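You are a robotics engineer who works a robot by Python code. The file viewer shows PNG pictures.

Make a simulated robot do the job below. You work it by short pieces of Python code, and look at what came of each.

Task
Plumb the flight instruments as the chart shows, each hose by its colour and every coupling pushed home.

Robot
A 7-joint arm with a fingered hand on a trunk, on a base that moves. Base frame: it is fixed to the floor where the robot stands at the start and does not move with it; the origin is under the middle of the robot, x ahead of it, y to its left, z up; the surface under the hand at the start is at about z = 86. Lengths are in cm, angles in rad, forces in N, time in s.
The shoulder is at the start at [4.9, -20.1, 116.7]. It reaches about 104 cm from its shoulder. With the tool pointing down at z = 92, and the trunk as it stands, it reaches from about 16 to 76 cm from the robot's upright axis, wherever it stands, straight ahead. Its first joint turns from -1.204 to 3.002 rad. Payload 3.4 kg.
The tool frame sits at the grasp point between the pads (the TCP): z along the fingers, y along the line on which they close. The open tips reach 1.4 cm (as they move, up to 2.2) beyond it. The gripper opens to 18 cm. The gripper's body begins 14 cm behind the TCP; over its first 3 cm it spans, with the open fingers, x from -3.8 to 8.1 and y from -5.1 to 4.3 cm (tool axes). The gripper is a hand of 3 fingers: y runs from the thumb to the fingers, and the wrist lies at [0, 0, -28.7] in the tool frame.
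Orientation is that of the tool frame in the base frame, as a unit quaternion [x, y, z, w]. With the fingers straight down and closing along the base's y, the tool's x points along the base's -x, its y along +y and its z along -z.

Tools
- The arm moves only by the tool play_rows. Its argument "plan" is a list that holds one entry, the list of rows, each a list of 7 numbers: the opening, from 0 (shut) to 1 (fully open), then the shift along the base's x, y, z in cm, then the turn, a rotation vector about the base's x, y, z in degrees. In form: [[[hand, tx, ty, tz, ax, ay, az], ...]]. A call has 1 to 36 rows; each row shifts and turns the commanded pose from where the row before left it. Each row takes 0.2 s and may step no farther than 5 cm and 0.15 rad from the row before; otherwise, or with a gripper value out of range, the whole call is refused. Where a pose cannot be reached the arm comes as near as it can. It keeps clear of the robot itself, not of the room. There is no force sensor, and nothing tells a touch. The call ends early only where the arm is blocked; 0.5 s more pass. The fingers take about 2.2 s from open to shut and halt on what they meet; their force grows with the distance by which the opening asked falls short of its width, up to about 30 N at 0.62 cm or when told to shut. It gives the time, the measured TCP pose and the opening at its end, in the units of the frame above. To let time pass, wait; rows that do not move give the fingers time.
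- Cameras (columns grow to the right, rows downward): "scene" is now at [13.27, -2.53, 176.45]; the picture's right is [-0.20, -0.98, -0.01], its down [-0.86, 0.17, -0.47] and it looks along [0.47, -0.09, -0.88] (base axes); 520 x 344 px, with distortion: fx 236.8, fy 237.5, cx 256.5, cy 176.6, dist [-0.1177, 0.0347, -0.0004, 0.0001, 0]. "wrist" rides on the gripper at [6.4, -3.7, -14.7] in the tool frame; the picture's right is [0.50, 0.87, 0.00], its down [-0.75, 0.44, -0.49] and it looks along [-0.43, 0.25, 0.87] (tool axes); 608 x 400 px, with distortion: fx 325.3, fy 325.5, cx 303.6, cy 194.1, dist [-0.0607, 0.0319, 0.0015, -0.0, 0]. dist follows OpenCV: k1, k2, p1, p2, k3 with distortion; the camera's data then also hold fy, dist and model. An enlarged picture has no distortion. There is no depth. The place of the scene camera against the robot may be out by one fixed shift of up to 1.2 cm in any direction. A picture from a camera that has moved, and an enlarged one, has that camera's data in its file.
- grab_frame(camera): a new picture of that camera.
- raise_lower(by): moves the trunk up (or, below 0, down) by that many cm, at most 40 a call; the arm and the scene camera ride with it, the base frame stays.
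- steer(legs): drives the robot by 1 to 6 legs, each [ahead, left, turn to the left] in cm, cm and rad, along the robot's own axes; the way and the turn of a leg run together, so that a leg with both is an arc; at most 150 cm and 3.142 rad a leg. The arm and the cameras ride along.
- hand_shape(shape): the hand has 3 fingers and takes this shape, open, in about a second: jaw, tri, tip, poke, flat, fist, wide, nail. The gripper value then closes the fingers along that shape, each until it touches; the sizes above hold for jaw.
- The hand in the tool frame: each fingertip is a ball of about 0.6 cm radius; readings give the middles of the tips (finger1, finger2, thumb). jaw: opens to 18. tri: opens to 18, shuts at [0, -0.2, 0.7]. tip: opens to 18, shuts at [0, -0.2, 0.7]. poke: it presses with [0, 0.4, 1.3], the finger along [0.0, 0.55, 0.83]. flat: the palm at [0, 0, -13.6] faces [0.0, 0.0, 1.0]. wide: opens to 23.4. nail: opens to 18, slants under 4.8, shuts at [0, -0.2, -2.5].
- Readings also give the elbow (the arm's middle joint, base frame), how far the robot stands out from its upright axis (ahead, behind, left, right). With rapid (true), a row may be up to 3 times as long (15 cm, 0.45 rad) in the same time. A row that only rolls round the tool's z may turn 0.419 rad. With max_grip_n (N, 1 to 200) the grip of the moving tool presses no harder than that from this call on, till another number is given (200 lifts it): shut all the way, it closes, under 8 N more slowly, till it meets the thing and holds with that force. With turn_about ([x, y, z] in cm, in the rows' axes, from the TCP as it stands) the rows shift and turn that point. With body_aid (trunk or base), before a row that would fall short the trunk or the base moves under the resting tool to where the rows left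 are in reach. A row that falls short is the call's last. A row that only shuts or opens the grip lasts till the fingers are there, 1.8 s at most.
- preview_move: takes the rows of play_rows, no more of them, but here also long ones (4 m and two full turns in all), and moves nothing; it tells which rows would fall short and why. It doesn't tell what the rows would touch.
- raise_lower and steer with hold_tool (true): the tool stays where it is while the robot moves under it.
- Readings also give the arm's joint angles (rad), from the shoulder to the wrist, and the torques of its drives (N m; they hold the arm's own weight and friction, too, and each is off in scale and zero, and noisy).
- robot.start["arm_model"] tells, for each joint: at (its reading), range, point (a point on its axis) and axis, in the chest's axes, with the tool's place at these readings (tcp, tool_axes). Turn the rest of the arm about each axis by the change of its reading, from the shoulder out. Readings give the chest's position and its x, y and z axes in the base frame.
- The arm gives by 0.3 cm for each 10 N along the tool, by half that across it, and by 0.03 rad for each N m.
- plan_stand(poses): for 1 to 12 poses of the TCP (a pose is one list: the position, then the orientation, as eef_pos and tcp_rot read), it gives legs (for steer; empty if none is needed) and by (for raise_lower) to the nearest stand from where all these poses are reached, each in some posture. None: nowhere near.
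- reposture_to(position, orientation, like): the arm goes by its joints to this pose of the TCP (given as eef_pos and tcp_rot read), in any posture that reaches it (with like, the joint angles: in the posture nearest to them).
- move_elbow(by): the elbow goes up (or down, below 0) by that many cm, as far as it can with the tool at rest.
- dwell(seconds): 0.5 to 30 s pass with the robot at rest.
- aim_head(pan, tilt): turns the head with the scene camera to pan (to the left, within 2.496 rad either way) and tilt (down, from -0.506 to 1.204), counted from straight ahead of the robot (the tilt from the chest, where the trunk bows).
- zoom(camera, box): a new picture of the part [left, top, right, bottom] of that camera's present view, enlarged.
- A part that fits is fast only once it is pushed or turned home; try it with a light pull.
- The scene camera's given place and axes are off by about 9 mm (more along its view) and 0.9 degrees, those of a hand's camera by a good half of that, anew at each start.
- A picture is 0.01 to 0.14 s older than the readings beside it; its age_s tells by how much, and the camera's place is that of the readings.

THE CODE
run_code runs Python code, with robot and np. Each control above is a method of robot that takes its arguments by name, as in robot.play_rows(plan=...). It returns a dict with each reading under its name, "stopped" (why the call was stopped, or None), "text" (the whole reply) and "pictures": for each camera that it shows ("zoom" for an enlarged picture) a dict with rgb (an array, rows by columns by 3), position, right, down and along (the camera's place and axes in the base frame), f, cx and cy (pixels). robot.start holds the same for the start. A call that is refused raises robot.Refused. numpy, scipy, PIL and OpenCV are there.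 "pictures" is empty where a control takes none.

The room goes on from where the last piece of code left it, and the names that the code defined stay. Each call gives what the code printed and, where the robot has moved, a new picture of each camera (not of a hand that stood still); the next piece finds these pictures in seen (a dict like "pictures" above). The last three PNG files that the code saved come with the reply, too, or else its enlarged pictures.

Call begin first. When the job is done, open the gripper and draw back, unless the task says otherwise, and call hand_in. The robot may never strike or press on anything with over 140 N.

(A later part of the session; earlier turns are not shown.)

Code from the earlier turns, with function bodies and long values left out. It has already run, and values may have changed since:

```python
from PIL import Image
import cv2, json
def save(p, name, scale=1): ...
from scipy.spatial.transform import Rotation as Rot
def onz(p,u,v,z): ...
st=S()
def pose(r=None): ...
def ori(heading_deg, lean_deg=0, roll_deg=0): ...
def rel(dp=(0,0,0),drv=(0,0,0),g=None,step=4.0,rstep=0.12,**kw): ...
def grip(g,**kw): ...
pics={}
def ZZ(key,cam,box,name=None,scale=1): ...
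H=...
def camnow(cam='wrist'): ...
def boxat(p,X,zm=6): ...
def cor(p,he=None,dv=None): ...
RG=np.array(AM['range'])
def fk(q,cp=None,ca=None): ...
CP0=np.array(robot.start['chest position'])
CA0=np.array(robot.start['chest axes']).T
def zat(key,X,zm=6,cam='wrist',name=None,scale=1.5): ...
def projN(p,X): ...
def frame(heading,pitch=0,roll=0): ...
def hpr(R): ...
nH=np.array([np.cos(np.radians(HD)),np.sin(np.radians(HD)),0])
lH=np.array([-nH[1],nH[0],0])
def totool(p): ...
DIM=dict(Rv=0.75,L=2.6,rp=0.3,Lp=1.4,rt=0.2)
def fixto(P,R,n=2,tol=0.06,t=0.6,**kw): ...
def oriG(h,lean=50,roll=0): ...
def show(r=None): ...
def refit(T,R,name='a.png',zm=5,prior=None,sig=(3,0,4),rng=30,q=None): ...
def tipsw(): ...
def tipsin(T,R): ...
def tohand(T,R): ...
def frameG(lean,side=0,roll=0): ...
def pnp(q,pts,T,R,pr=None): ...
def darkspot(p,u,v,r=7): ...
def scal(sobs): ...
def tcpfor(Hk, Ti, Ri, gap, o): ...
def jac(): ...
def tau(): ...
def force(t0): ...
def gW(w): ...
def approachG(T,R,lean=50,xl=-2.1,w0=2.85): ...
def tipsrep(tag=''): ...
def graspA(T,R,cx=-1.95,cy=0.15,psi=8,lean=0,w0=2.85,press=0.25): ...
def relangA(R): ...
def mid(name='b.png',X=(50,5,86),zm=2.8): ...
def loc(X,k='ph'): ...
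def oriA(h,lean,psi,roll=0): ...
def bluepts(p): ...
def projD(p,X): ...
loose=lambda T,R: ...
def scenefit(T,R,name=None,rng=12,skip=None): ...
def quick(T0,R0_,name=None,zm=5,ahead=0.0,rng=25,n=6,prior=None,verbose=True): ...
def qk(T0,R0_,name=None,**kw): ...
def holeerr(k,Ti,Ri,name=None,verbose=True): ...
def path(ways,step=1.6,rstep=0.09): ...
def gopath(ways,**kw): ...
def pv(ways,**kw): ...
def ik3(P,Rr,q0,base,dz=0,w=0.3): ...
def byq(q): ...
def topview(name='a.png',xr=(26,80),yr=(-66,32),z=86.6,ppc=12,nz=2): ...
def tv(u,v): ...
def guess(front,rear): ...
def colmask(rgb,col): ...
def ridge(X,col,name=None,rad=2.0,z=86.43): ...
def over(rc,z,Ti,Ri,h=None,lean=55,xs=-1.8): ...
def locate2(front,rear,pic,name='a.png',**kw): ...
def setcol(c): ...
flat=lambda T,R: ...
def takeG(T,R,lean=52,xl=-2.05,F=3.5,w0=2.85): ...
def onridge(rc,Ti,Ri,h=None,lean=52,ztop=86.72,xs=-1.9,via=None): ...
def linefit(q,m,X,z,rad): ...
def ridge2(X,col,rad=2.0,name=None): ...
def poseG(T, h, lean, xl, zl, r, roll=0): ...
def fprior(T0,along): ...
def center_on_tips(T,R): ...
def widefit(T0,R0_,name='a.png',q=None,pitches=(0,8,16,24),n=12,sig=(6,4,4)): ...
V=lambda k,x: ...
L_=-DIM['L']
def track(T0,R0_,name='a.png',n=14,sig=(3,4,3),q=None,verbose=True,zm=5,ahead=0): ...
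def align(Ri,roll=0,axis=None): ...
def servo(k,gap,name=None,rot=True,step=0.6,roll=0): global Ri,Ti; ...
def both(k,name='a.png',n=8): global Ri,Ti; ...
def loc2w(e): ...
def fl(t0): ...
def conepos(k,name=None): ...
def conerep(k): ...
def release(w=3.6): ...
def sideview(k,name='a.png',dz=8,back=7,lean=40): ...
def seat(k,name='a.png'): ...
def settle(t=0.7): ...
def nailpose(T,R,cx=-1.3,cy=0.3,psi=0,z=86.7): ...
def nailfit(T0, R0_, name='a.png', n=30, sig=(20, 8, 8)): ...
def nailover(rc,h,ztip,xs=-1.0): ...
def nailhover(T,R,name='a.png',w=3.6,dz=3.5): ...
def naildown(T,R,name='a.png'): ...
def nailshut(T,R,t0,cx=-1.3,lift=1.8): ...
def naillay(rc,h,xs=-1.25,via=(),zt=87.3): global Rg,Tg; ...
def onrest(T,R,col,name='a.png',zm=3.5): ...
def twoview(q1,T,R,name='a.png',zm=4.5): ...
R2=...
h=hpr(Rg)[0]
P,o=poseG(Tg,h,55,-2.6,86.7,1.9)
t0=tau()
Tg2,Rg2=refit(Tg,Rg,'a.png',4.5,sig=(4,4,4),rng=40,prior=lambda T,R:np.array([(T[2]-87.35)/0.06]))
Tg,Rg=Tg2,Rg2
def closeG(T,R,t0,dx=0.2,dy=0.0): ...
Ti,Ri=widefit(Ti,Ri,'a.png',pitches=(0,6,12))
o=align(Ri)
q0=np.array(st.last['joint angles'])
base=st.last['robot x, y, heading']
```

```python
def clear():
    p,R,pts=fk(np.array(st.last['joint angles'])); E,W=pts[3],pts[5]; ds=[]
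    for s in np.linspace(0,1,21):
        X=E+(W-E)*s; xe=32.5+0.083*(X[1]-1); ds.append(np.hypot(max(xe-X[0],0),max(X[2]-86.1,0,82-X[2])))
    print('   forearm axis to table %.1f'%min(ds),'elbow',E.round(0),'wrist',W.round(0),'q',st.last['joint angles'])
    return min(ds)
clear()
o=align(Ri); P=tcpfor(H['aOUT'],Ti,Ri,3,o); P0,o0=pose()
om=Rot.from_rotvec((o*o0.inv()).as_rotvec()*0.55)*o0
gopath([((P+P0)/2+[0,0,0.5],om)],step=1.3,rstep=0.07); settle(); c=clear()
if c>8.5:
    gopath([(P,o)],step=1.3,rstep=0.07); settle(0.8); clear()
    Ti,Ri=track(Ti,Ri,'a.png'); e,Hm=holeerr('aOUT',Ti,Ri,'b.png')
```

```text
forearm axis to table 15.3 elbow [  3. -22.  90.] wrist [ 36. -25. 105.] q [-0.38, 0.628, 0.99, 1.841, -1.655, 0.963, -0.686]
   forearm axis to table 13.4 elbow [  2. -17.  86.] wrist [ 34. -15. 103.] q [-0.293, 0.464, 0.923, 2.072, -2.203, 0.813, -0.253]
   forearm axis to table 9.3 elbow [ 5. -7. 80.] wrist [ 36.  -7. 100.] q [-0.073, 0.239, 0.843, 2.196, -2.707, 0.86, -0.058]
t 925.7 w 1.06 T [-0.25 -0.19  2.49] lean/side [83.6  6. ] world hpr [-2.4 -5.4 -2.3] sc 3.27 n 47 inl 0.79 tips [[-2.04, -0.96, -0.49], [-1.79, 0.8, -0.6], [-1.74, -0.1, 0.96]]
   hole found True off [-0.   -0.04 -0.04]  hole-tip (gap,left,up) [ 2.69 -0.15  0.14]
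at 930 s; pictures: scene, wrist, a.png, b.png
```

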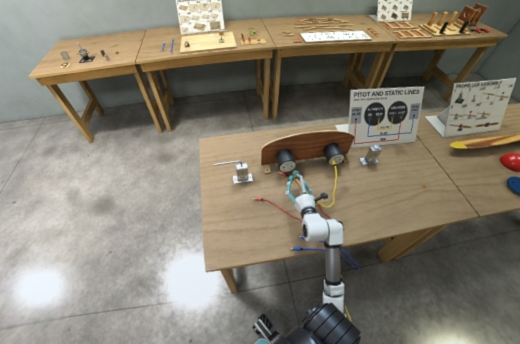

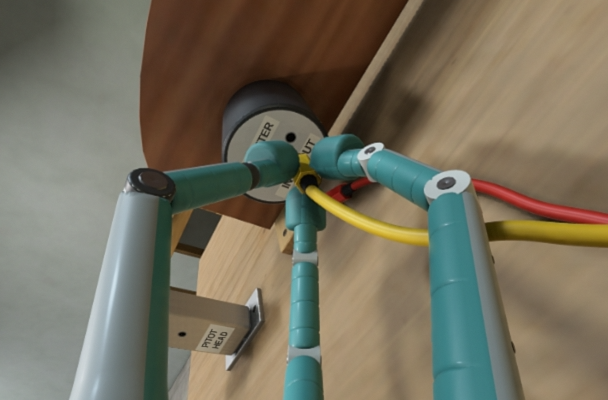

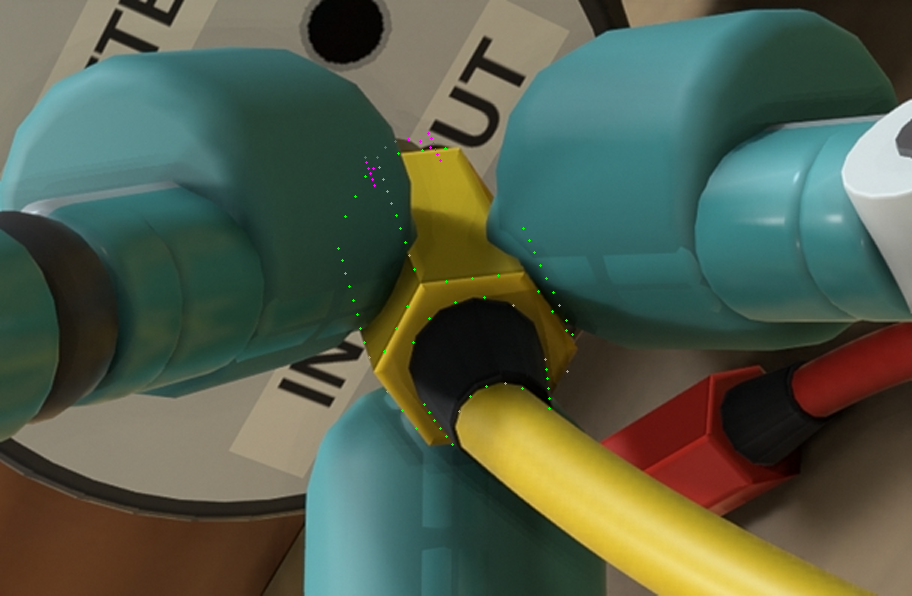

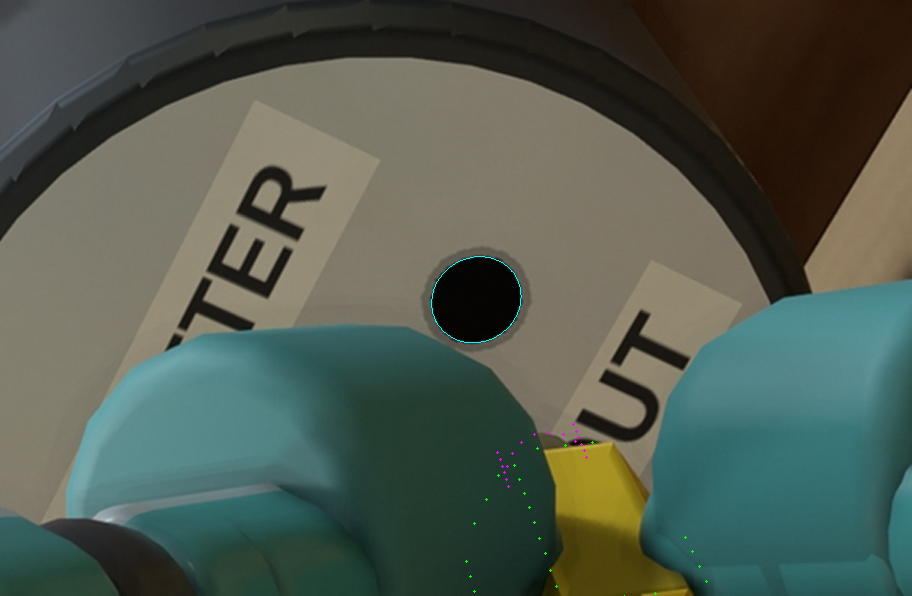

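```python
r=robot.move_elbow(by=12); st.last=r; settle(0.8); clear()
servo('aOUT',1.2); clear()
Ti,Ri=track(Ti,Ri,'a.png'); e,Hm=holeerr('aOUT',Ti,Ri,'b.png')
```

```text
forearm axis to table 9.6 elbow [25. 26. 92.] wrist [ 35.  -7. 100.] q [0.923, -0.37, 1.649, 2.176, -2.623, 1.274, -1.386]
t 937.3 w 1.05 T [-0.19 -0.1   2.45] lean/side [82.7  6.8] world hpr [-1.6 -4.4 -3. ] sc 3.36 n 46 inl 0.80 tips [[-2.01, -0.88, -0.38], [-1.7, 0.84, -0.51], [-1.65, -0.09, 1.02]]
   hole found True off [ 0.   -0.04 -0.04]  hole-tip (gap,left,up) [ 2.64 -0.18  0.1 ]
   forearm axis to table 8.8 elbow [24. 28. 92.] wrist [37. -6. 97.] q [0.913, -0.415, 1.641, 2.101, -2.515, 1.1, -1.475]
t 943.9 w 1.05 T [-0.17 -0.14  2.59] lean/side [82.8  6.7] world hpr [-5.1 -0.1 -4.9] sc 3.26 n 45 inl 0.80 tips [[-2.07, -0.92, -0.4], [-1.83, 0.88, -0.52], [-1.79, -0.08, 1.0]]
   hole found False off [0. 0. 0.]  hole-tip (gap,left,up) [ 1.11 -0.05  0.12]
at 948 s; pictures: scene, wrist, a.png, b.png
```

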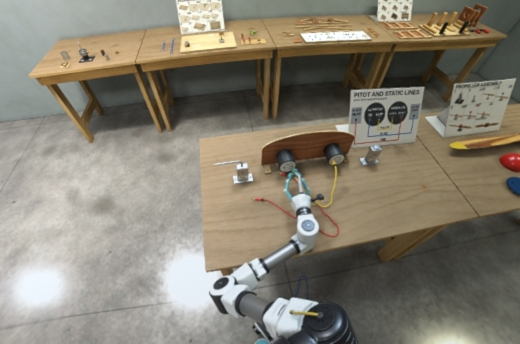

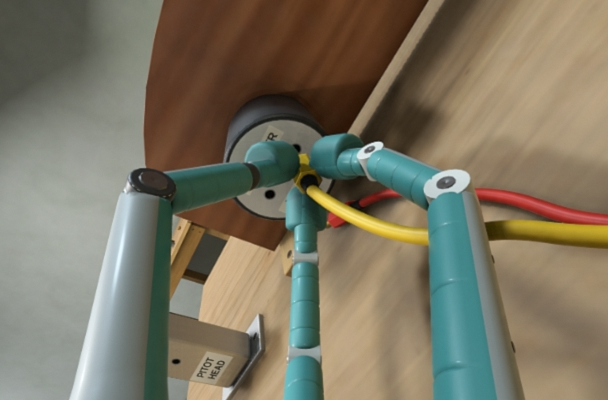

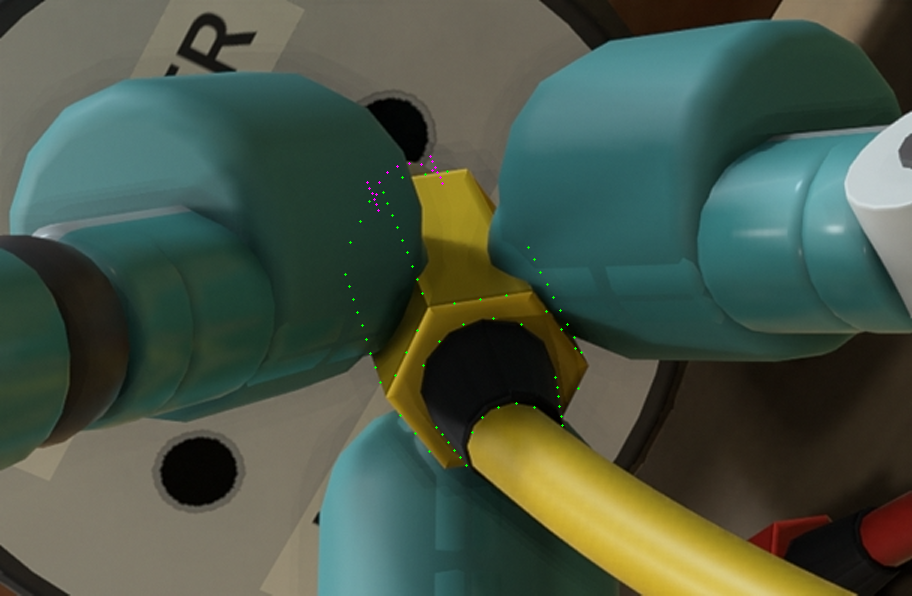

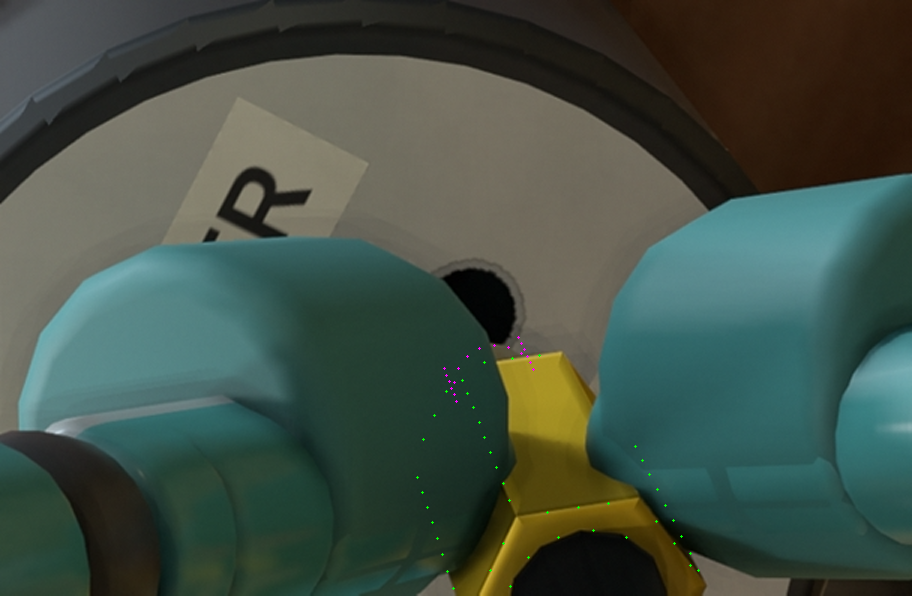

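```python
b=boxat(st.w0,Ti-Ri[:,0]*1.0,6); st.qw=cor(ZZ('ih','wrist',b)); q=totool(st.qw); st.q=q
im=q['rgb'].astype(float); im=np.clip((im/255)**0.7*300,0,255).astype(np.uint8)
Image.fromarray(im).resize((912,600),Image.LANCZOS).save('a.png')
for k,x in ((1,L_),(2,L_),(3,L_),(4,L_),(5,L_),(0,L_),(2,0),(3,0),(4,0)): print(k,x,((projN(q,Ti+Ri@np.array(V(k,x)))[0]+.5)*1.5-.5).round(0))
print('tip',((projN(q,Ti+Ri[:,0]*1.41)[0]+.5)*1.5-.5).round(0))
qs=cor(zat('s',H['aOUT']-nH*2,6,'scene')); u,v=projN(qs,H['aOUT']-nH*2)[0]; P,Rw=pose()
r=45; l,t=int(u-r),int(v-r); k=8; crop=cv2.resize(qs['rgb'][t:t+2*r,l:l+2*r],None,fx=k,fy=k,interpolation=cv2.INTER_CUBIC)
for X,c in ((H['aOUT'],(0,255,255)),(H['aIN'],(0,255,255)),(P+Rw.apply(Ti+Ri[:,0]*1.41),(255,0,255)),(P+Rw.apply(Ti),(0,255,0))):
    a=(projN(qs,X)[0]-[l,t]+.5)*k; cv2.circle(crop,(int(a[0]),int(a[1])),3,c,-1)
Image.fromarray(crop).save('b.png')
```

```text
1 -2.6207999999999996 [379. 438.]
2 -2.6207999999999996 [431. 331.]
3 -2.6207999999999996 [555. 313.]
4 -2.6207999999999996 [623. 402.]
5 -2.6207999999999996 [570. 506.]
0 -2.6207999999999996 [450. 524.]
2 0 [372. 180.]
3 0 [482. 164.]
4 0 [543. 246.]
tip [406. 190.]
at 954 s; pictures: a.png, b.png
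```

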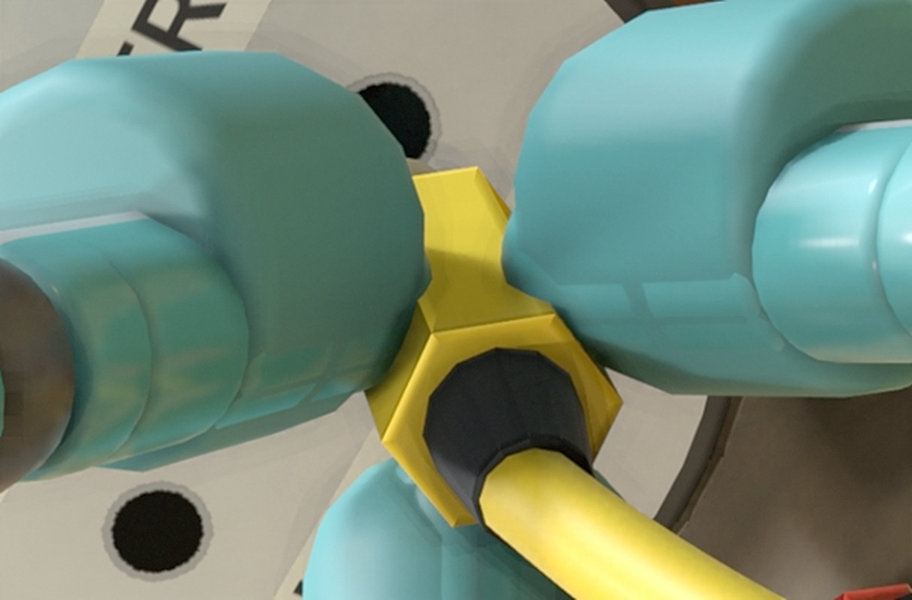

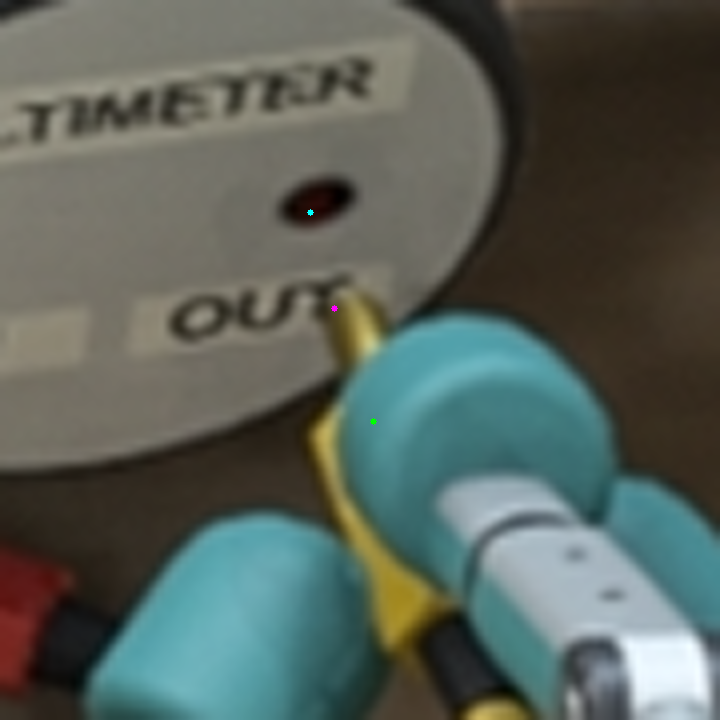

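```python
k='aOUT'; st.Hm=H[k]+loc2w([0,-0.04,-0.04]); st.ref='aIN'
def herr():
    P,Rw=pose(); d=st.Hm-(P+Rw.apply(Ti+Ri[:,0]*DIM['Lp'])); return np.array([d@nH,d@lH,d[2]])
e=herr(); print(e)
rel(loc2w([e[0]-0.45,e[1],e[2]]),step=0.25); settle(0.6); t0=tau(); e=herr(); print(e)
rel(loc2w([0.3,0.6*e[1],0.6*e[2]]),step=0.15)
for i in range(2):
    rel(loc2w([0.45,0,0]),step=0.15); settle(0.5); print('F',fl(t0),'tcp',loc(pose()[0],k),herr())
Ti,Ri=track(Ti,Ri,'a.png',n=6); print(herr())
def scrop(X,name='b.png',r=45,k=8):
    qs=cor(zat('s',X,6,'scene')); u,v=projN(qs,X)[0]; l,t=int(u-r),int(v-r)
    Image.fromarray(cv2.resize(qs['rgb'][t:t+2*r,l:l+2*r],None,fx=k,fy=k,interpolation=cv2.INTER_CUBIC)).save(name)
scrop(H[k]-nH*2)
```

```text
[ 1.11 -0.09  0.08]
[ 0.37  0.29 -0.06]
F [-0.6   0.04 -0.04] tcp [-3.77  0.1   0.09] [-0.22 -0.01  0.06]
F [-4.41 -0.26 -0.63] tcp [-3.23  0.23  0.12] [-0.76 -0.14  0.03]
t 964.3 w 1.04 T [-0.16 -0.04  2.34] lean/side [84.4  5.2] world hpr [-6.5 -1.6 -6.3] sc 3.40 n 48 inl 0.81 tips [[-1.78, -0.97, -0.41], [-1.58, 0.83, -0.48], [-1.56, -0.16, 1.02]]
[-0.51 -0.12  0.14]
at 964 s; pictures: scene, wrist, a.png, b.png
```

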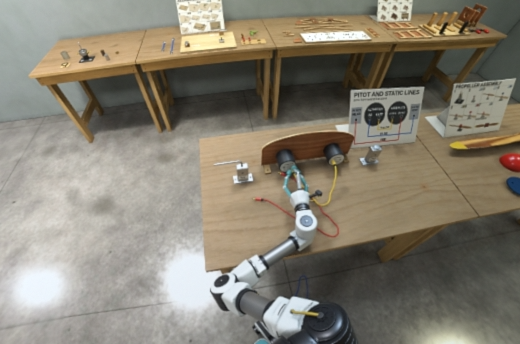

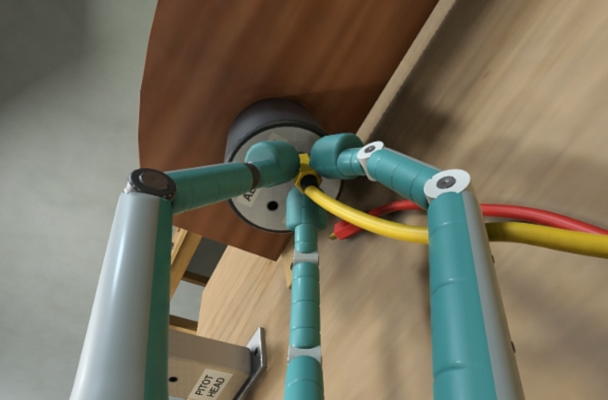

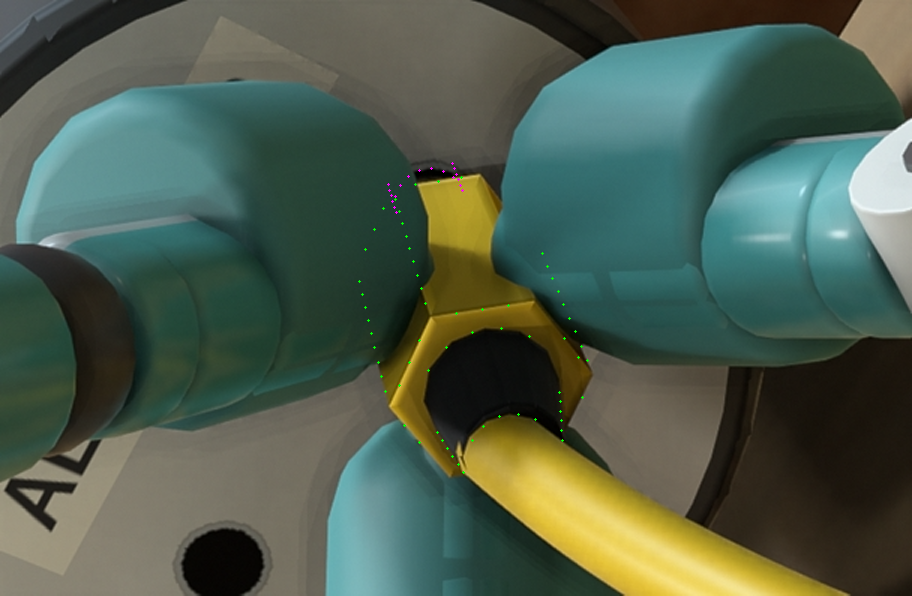

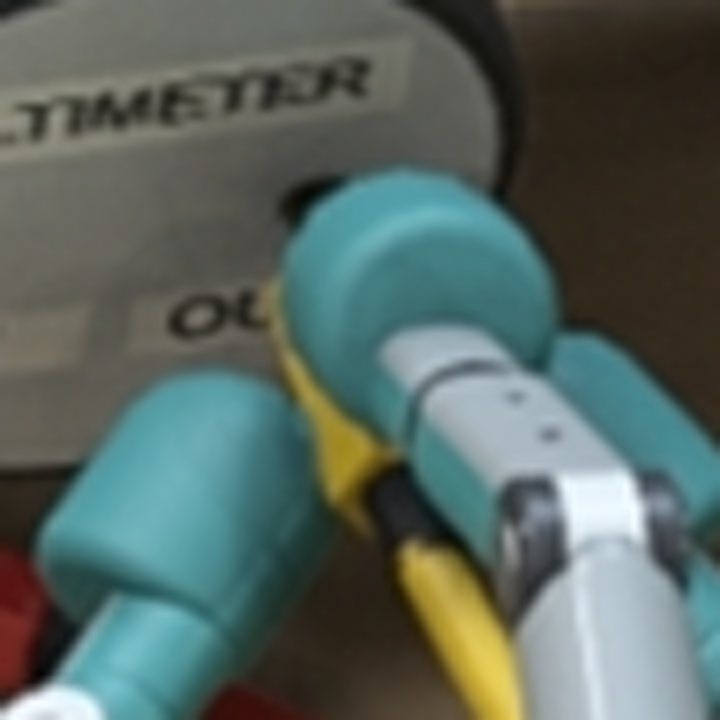

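```python
grip(0.0,max_grip_n=12); rel(loc2w([0.1,-0.1,0.03]),step=0.15)
for i in range(7):
    if i==2: grip(0.0,max_grip_n=16)
    rel(loc2w([0.25,0,0]),step=0.13); settle(0.5); F=fl(t0); print('F',F,'tcp',loc(pose()[0],k),'w',st.last['grip_width'])
    if F[0]<-21: break
Ti,Ri=track(Ti,Ri,'a.png',n=6); print(herr()); scrop(H[k]-nH*2); conerep(k)
```

```text
F [-4.48  0.49 -0.68] tcp [-3.07 -0.01  0.1 ] w 1.11
F [-6.72  0.7  -0.96] tcp [-2.92  0.04  0.31] w 1.1
F [-9.76  0.74 -1.07] tcp [-2.73  0.04  0.17] w 1.12
F [-11.99   0.41  -1.58] tcp [-2.64 -0.04  0.41] w 1.16
F [-16.52   1.34  -1.23] tcp [-2.56  0.04  0.16] w 1.18
F [-19.24   1.88  -1.04] tcp [-2.39 -0.1   0.27] w 1.2
F [-17.64   1.78  -1.05] tcp [-2.05  0.1   0.26] w 1.2
t 974.0 w 1.20 T [-0.21  0.16  2.32] lean/side [82.4 10.1] world hpr [ -1.9   0.3 -18.7] sc 3.20 n 39 inl 0.77 tips [[-1.81, -1.11, -0.29], [-1.73, 0.9, -0.4], [-1.7, -0.18, 1.04]]
[-1.65 -0.15  0.15]
   cone back by -0.17 cm (ref shift [ 0.7 -1.2]) F [-17.64   1.78  -1.05] tcp [-2.05  0.1   0.26]
at 974 s; pictures: scene, wrist, a.png, b.png
```

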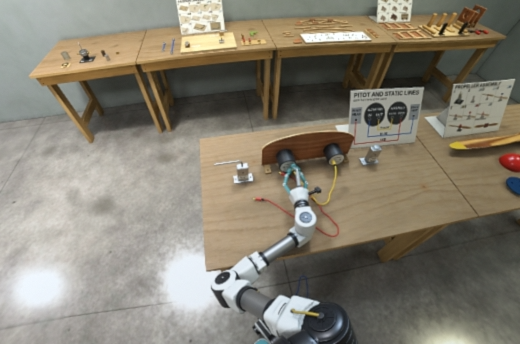

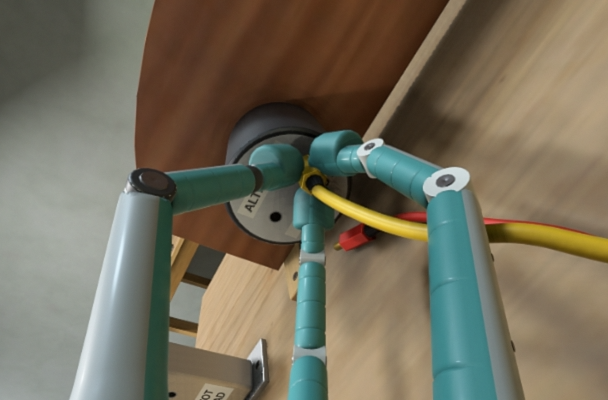

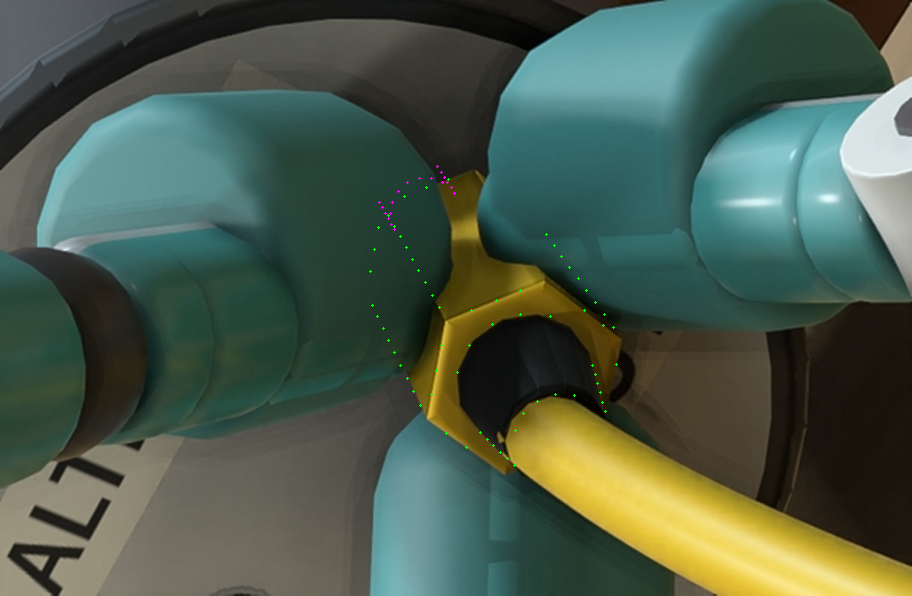

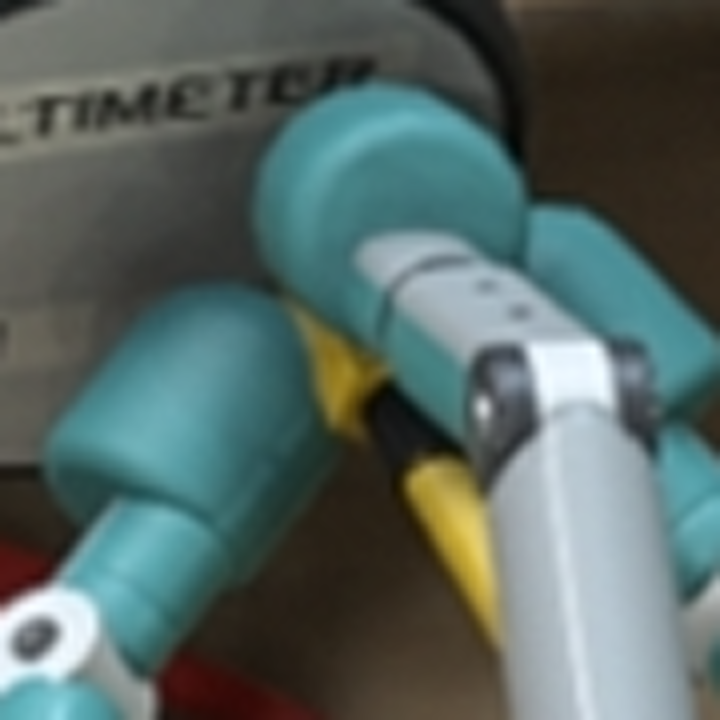

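```python
for i in range(2):
    rel(loc2w([0.2,0,0]),step=0.1); settle(0.5); conerep(k)
    if fl(t0)[0]<-22: break
for i in range(6):
    rel(loc2w([-0.3,0,0]),step=0.15); settle(0.5); conerep(k)
    if fl(t0)[0]>3.5: break
```

```text
cone back by -0.14 cm (ref shift [ 0.6 -1.3]) F [-20.78   2.81  -1.08] tcp [-1.93  0.16  0.29]
   cone back by -0.15 cm (ref shift [ 0.6 -1.2]) F [-24.69   3.1   -1.33] tcp [-1.96  0.14  0.33]
   cone back by -0.16 cm (ref shift [ 0.7 -1.3]) F [-18.93   3.78  -1.33] tcp [-2.    0.14  0.33]
   cone back by -0.20 cm (ref shift [ 0.6 -1.2]) F [-10.73   2.55  -0.75] tcp [-1.93  0.24  0.24]
   cone back by -0.19 cm (ref shift [ 0.7 -1.3]) F [-4.06  2.35 -0.27] tcp [-2.09  0.09  0.3 ]
   cone back by -0.22 cm (ref shift [ 0.7 -1.1]) F [-0.66  2.67  0.57] tcp [-2.14  0.16  0.31]
   cone back by -0.18 cm (ref shift [ 0.7 -1.2]) F [6.38 1.01 0.93] tcp [-2.03  0.26  0.16]
at 983 s; pictures: scene, wrist, 1420_zoom.png, 1424_zoom.png, 1428_zoom.png
```

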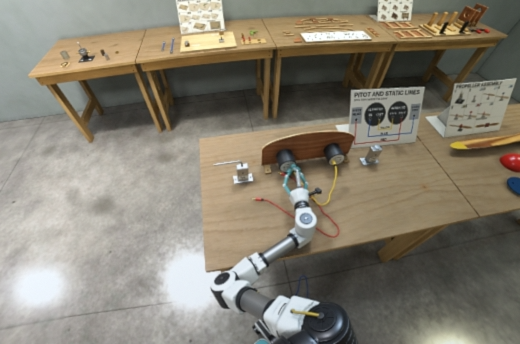

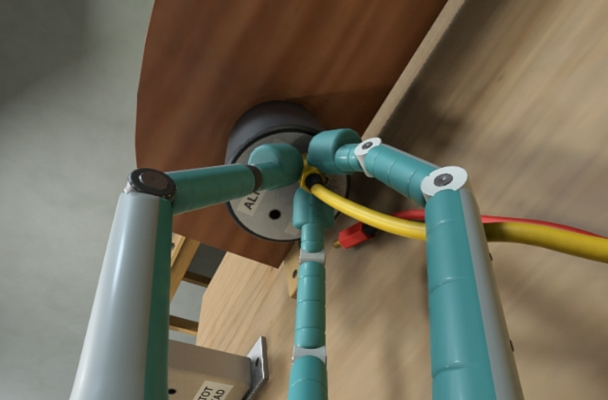

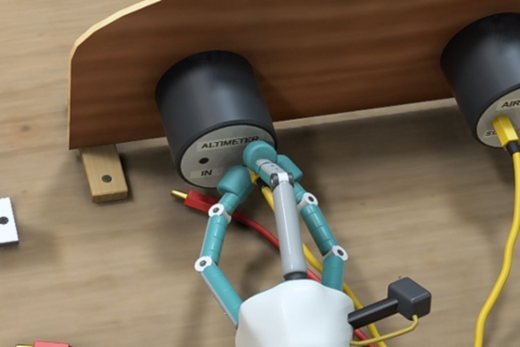

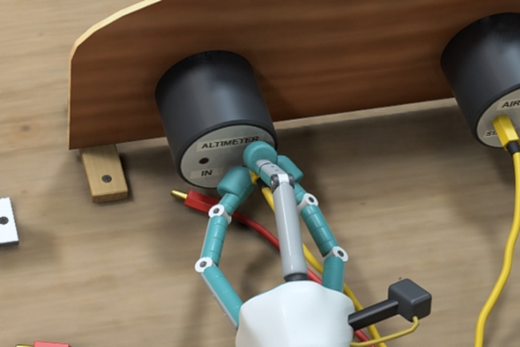

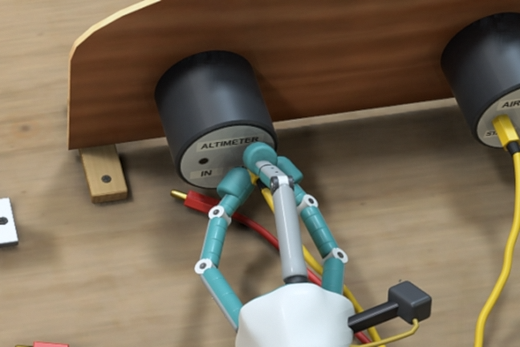

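```python
rel(loc2w([0.3,0,0]),step=0.1); settle(0.5); print(fl(t0)); release(); clear(); conerep(k); scrop(H[k]-nH*2,'a.png')
print(pv([([58,-12,103],oriG(30,76)),([56,-14,104],oriG(55,55))],step=2.5,rstep=0.1))
```

```text
[ 1.55  1.62 -0.27]
   forearm axis to table 11.0 elbow [26. 28. 94.] wrist [ 37.  -6. 103.] q [0.986, -0.4, 1.606, 2.208, -2.642, 1.19, -1.389]
   cone back by -0.16 cm (ref shift [ 0.6 -1.1]) F [-2.31  0.46 -0.08] tcp [-5.39  0.2   5.55]
(14, 'every row is in reach')
at 989 s; pictures: scene, wrist, a.png
```

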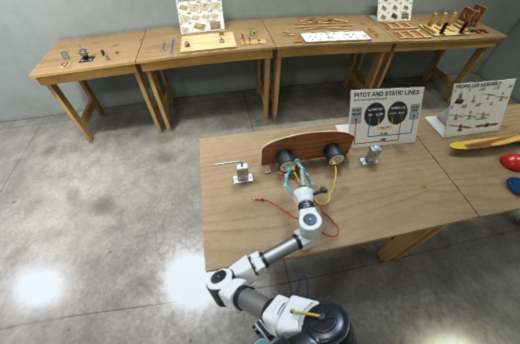

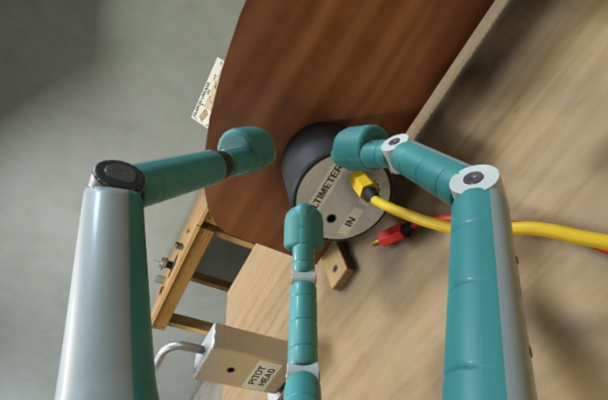

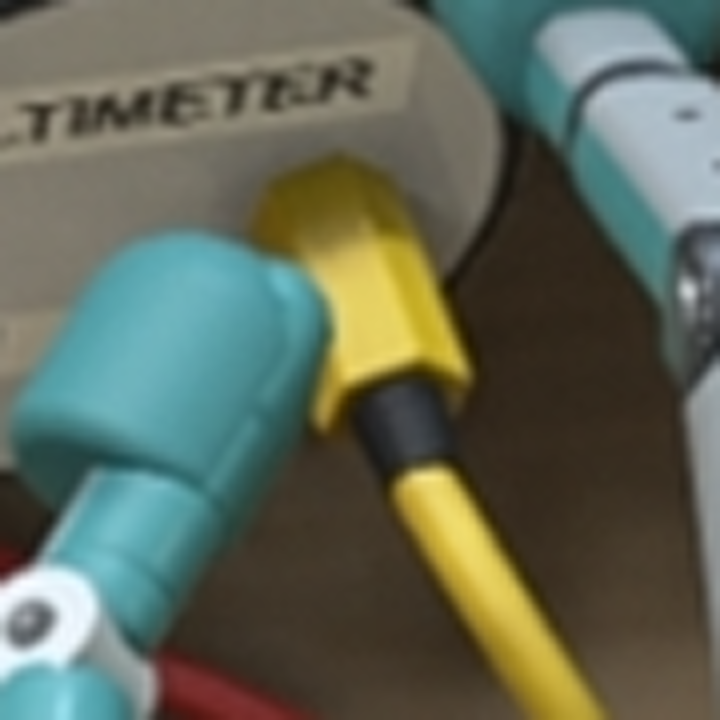

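```python
gopath([([58,-12,108],pose()[1])],step=2.5); settle(); clear()
def repost(P,o,like):
    q,e,m,E=ik3(np.array(P,float),o,np.array(like,float),st.last['robot x, y, heading']); print('ik',q,e,m,E)
    q0=np.array(st.last['joint angles'])
    for s in (0.25,0.5,0.75):
        p,R,pts=fk(q0+(q-q0)*s); print('  via tcp',p.round(0),'elbow',pts[3].round(0),'wrist',pts[5].round(0))
    return q
q=repost([55,-16,110],oriG(30,62),[-0.38,0.628,0.99,1.841,-1.655,0.963,-0.686])
```

```text
forearm axis to table 8.7 elbow [27. 24. 91.] wrist [ 30.  -6. 112.] q [0.901, -0.29, 1.44, 2.496, -2.752, 1.478, -1.07]
ik [-0.44  0.91  1.35  1.83 -1.51  1.36 -0.47] 0.0 0.65 [  7.85 -28.38  98.19]
  via tcp [ 57. -18. 107.] elbow [23.  9. 83.] wrist [ 29. -14. 110.]
  via tcp [ 56. -21. 108.] elbow [16. -6. 82.] wrist [ 27. -22. 112.]
  via tcp [ 55. -20. 109.] elbow [ 10. -19.  88.] wrist [ 28. -27. 117.]
at 991 s; pictures: scene, wrist
```

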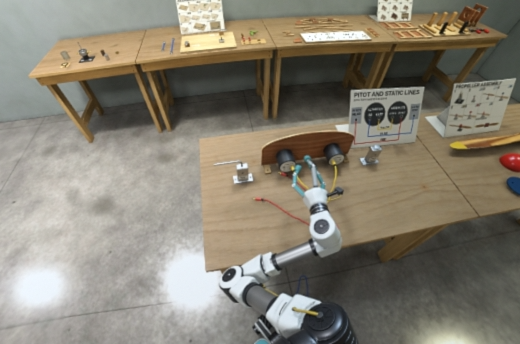

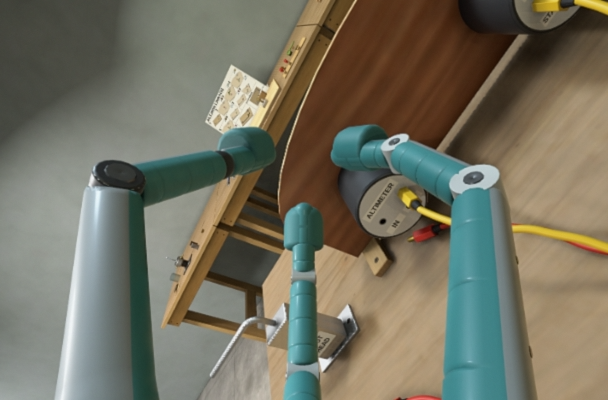

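```python
st.last=robot.raise_lower(by=10); settle(1.0); clear(); show()
o=oriG(30,62); P=[55,-16,120]
r=robot.reposture_to(position=P,orientation=list(map(float,o.as_quat())),like=list(map(float,q))); st.last=r; settle(); print(r['stopped']); clear()
st.last=robot.raise_lower(by=-10); settle(1.0); clear(); print(st.last['chest position'])
gopath([([48,-30,108],oriG(55,50))],step=3,rstep=0.12); settle(1.0); topview('a.png'); show()
```

```text
forearm axis to table 17.2 elbow [16.  6. 91.] wrist [ 30.  -6. 122.] q [0.33, 0.019, 1.056, 2.45, -2.747, 1.312, -0.443]
t 993.9 p [ 58.03 -12.15 117.96] zt head -11.6 lean 82.8 side -0.3 w 3.78 tips [[2.08, 1.26, 0.69], [-2.15, 1.3, 0.69], [0.06, -2.47, 0.6]] q [0.33, 0.019, 1.056, 2.45, -2.747, 1.312, -0.443] elbow [16.07, 6.29, 90.62]
None
   forearm axis to table 36.1 elbow [  5. -32. 112.] wrist [ 33. -28. 134.] q [-0.71, 0.974, 1.375, 1.847, -1.438, 1.19, -0.445]
   forearm axis to table 24.1 elbow [  8. -29.  98.] wrist [ 33. -28. 124.] q [-0.431, 0.913, 1.358, 1.866, -1.522, 1.374, -0.447]
[-4.51, 22.35, 116.75]
t 1003.8 p [ 48.02 -29.91 108.1 ] zt head 55.2 lean 50.2 side 0.1 w 3.78 tips [[2.08, 1.26, 0.69], [-2.15, 1.3, 0.69], [0.06, -2.47, 0.6]] q [-0.67, 1.121, 1.567, 1.192, -1.29, 1.881, -1.168] elbow [10.24, -31.67, 107.29]
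at 1004 s; pictures: scene, wrist, a.png
```

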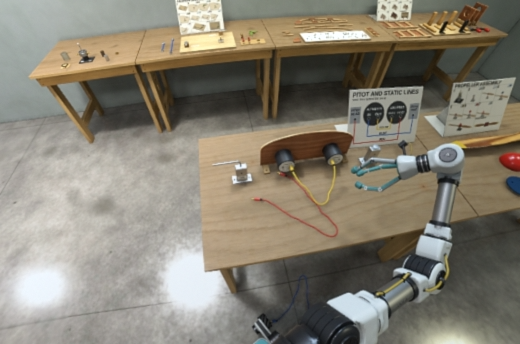

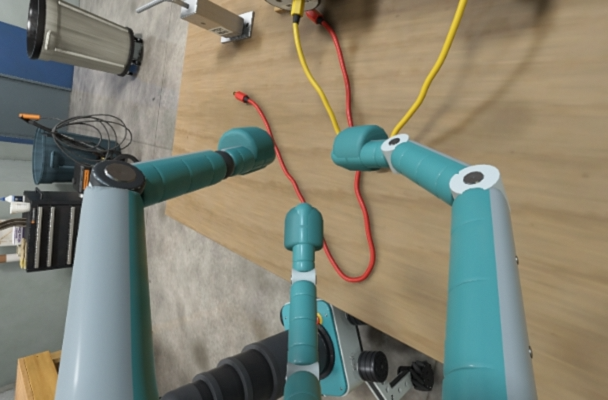

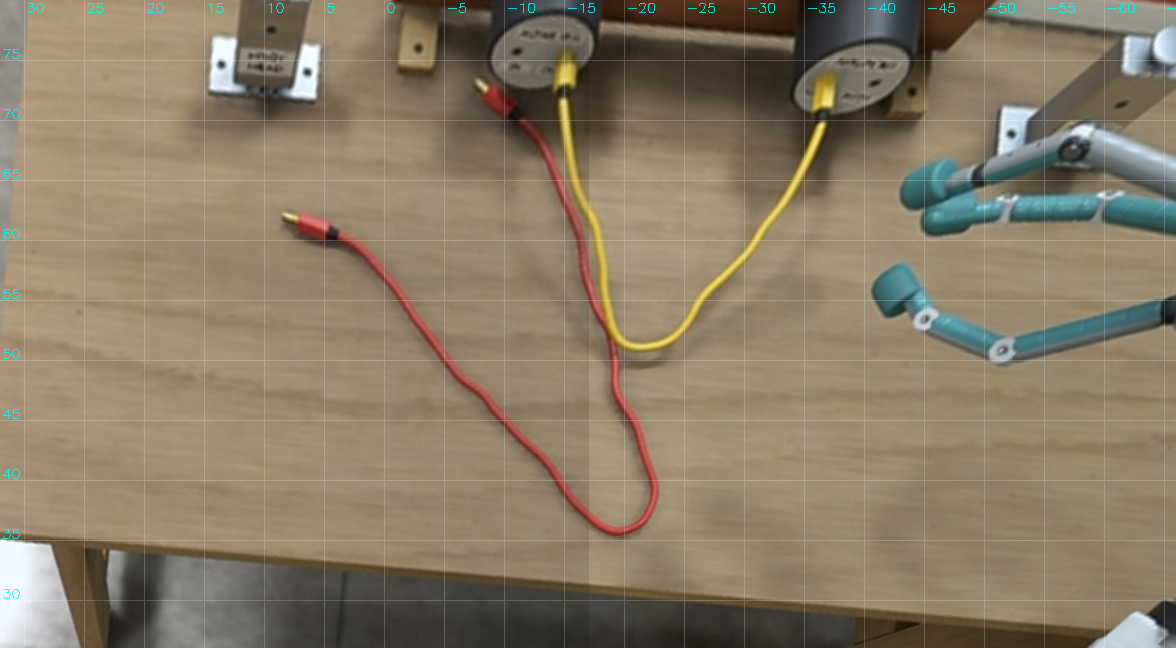

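```python
p=ZZ('fl','scene',[230,255,360,341],'a.png',2)
st.last=robot.aim_head(pan=-0.95,tilt=1.2); settle(1.0)
p=camnow('scene'); save(p,'b.png',2); print(p['position'],p['along'])
print(st.last['text'])
```

```text
[  3.43  19.34 175.8 ] [ 0.31 -0.18 -0.93]
t: 1006.0
eef_pos: [48.02, -29.91, 108.1]
tcp_rot: [0.864, -0.272, 0.126, -0.405]
grip_width: 3.78
shape: jaw
fingertips: [[2.08, 1.26, 0.69], [-2.15, 1.3, 0.69], [0.06, -2.47, 0.6]]
joint angles: [-0.67, 1.121, 1.566, 1.192, -1.29, 1.881, -1.168]
joint torques: [-2.07, 17.44, 8.11, 4.79, 0.86, -0.16, 0.14]
elbow: [10.24, -31.67, 107.29]
trunk travel left (down, up): [-27.5, 26.7]
robot x, y, heading: [-7.79, 21.89, 0.401]
stands out: [33.8, 28.6, 25.6, 90.7]
chest position: [-4.55, 22.15, 117.08]
chest axes: [[0.9162, 0.3896, -0.094], [-0.3907, 0.9205, 0.0074], [0.0893, 0.03, 0.9955]]
head pan, tilt: [-0.949, 1.199]
at 1006 s; pictures: scene, wrist, a.png, b.png
```

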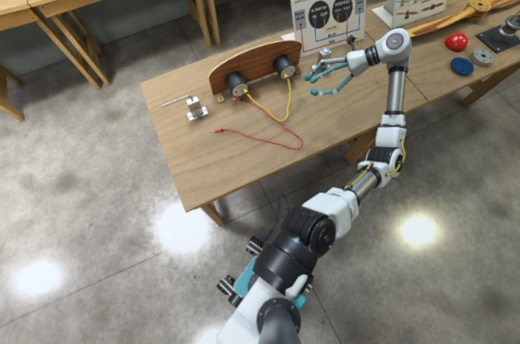

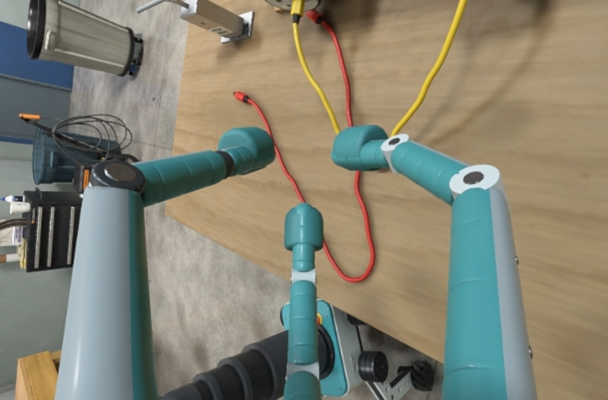

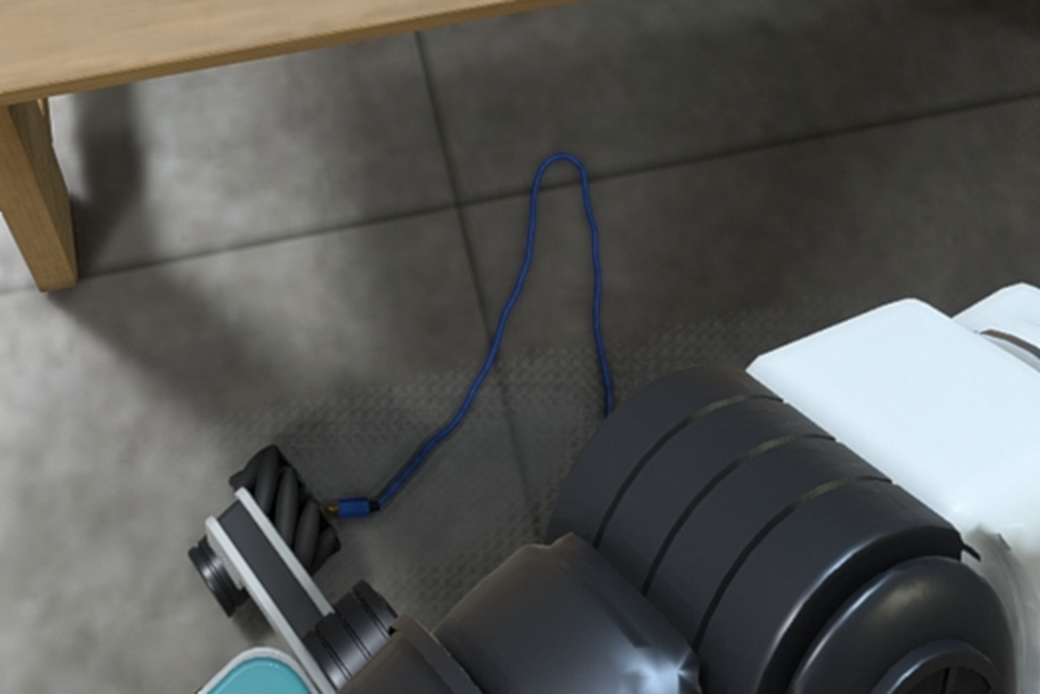

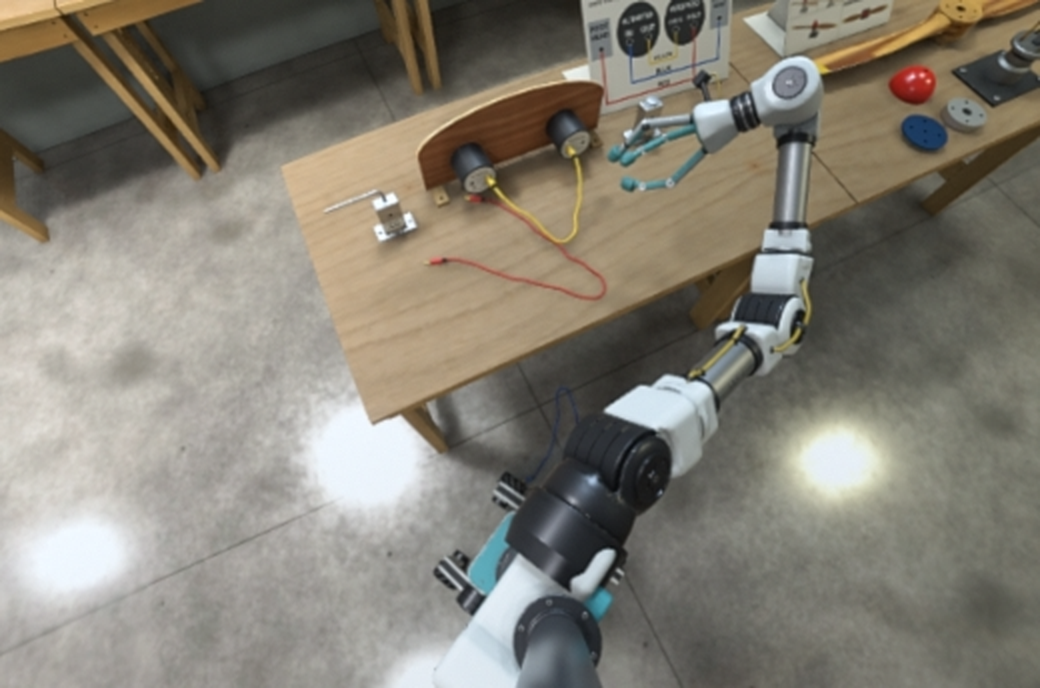

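```python
q=cor(pics['fl'])
for nm,(u,v) in dict(pin=(328,510),rear=(372,506),s1=(440,435),s2=(500,330),tip=(562,155),s3=(598,280),s4=(610,412),wheel=(310,540),leg=(58,290)).items():
    print(nm,onz(q,u/2,v/2,0.5).round(1))
print(RG)
print(CP0,CA0)
for P in ([10,-10,0.5],[20,-5,0.5]):
    for h in (0,90,180,-90):
        r=robot.plan_stand(poses=[list(map(float,P))+list(map(float,ori(h).as_quat()))]); print(P,h,r['text'].replace('\n',' | ')[:300])
```

```text
pin [18.7  8.5  0.5]
rear [17.9  4.6  0.5]
s1 [21.5 -3.   0.5]
s2 [ 28.1 -11.2   0.5]
tip [ 41.1 -22.7   0.5]
s3 [ 29.7 -21.7   0.5]
s4 [ 19.2 -18.6   0.5]
wheel [16.9 10.7  0.5]
leg [42.2 28.   0.5]
[[-1.15  2.97]
 [-0.4   2.57]
 [-2.57  2.57]
 [ 0.03  2.51]
 [-2.86  2.86]
 [-2.01  2.01]
 [-3.    3.  ]]
[  3.04  -0.63 116.86] [[ 1.    0.    0.1 ]
 [ 0.    1.   -0.01]
 [-0.1   0.01  1.  ]]
[10, -10, 0.5] 0 legs: [[0.0, -7.5, 0.0], [0.0, 0.0, -0.262]] | by: -20.0
[10, -10, 0.5] 90 legs: [[0.0, -7.5, 0.0], [0.0, 0.0, -0.262]] | by: -20.0
[10, -10, 0.5] 180 legs: [[0.0, -7.5, 0.0], [0.0, 0.0, -0.262]] | by: -20.0
[10, -10, 0.5] -90 legs: [[0.0, -7.5, 0.0], [0.0, 0.0, -0.262]] | by: -20.0
[20, -5, 0.5] 0 legs: [] | by: -20.0
[20, -5, 0.5] 90 legs: [] | by: -20.0
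[20, -5, 0.5] 180 legs: [] | by: -20.0
[20, -5, 0.5] -90 legs: [] | by: -20.0
at 1006 s; pictures: scene, wrist
```

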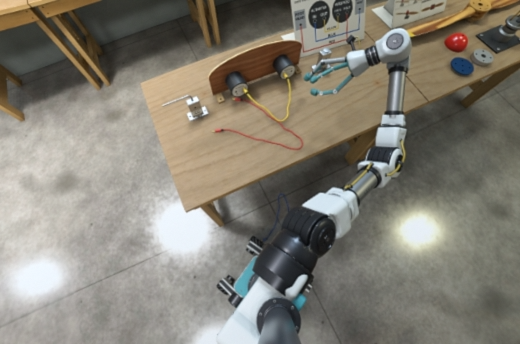

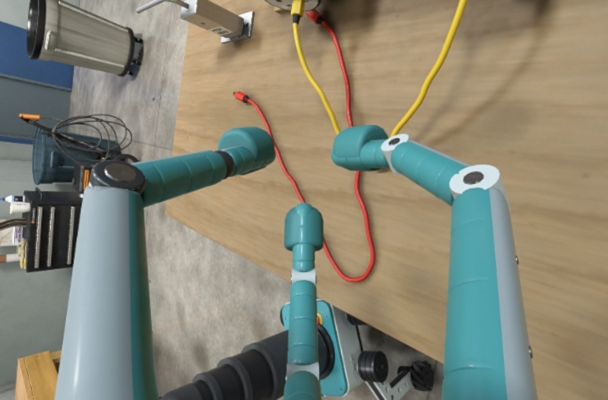

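```python
st.last=robot.aim_head(pan=-0.68,tilt=0.92)
grip(0.0,max_grip_n=5); o=ori(100)
gopath([([46,-24,96],o),([45.5,-23.0,89.5],o)],step=3,rstep=0.12); settle(); fixto(np.array([45.5,-22.8,88.2]),o,1,step=1.0); t0=tau()
rel([0,0,86.75-tipsw()[:,2].mean()],step=0.35); settle(); print(tipsw()[:,2],force(t0)); z=pose()[0][2]
gopath([([46.5,-15,z],o),([51,-10.5,z+0.05],o),([56,-7,z+0.1],o)],step=0.9); settle(); print(tipsw()[:,2],force(t0)); mid('a.png',(54,-6,86),3.0)
```

```text
[86.68 86.72 86.78] [-0.58 -0.9   2.78]
[86.68 86.76 86.78] [ -1.84   2.58 -10.55]
at 1024 s; pictures: scene, wrist, a.png
```

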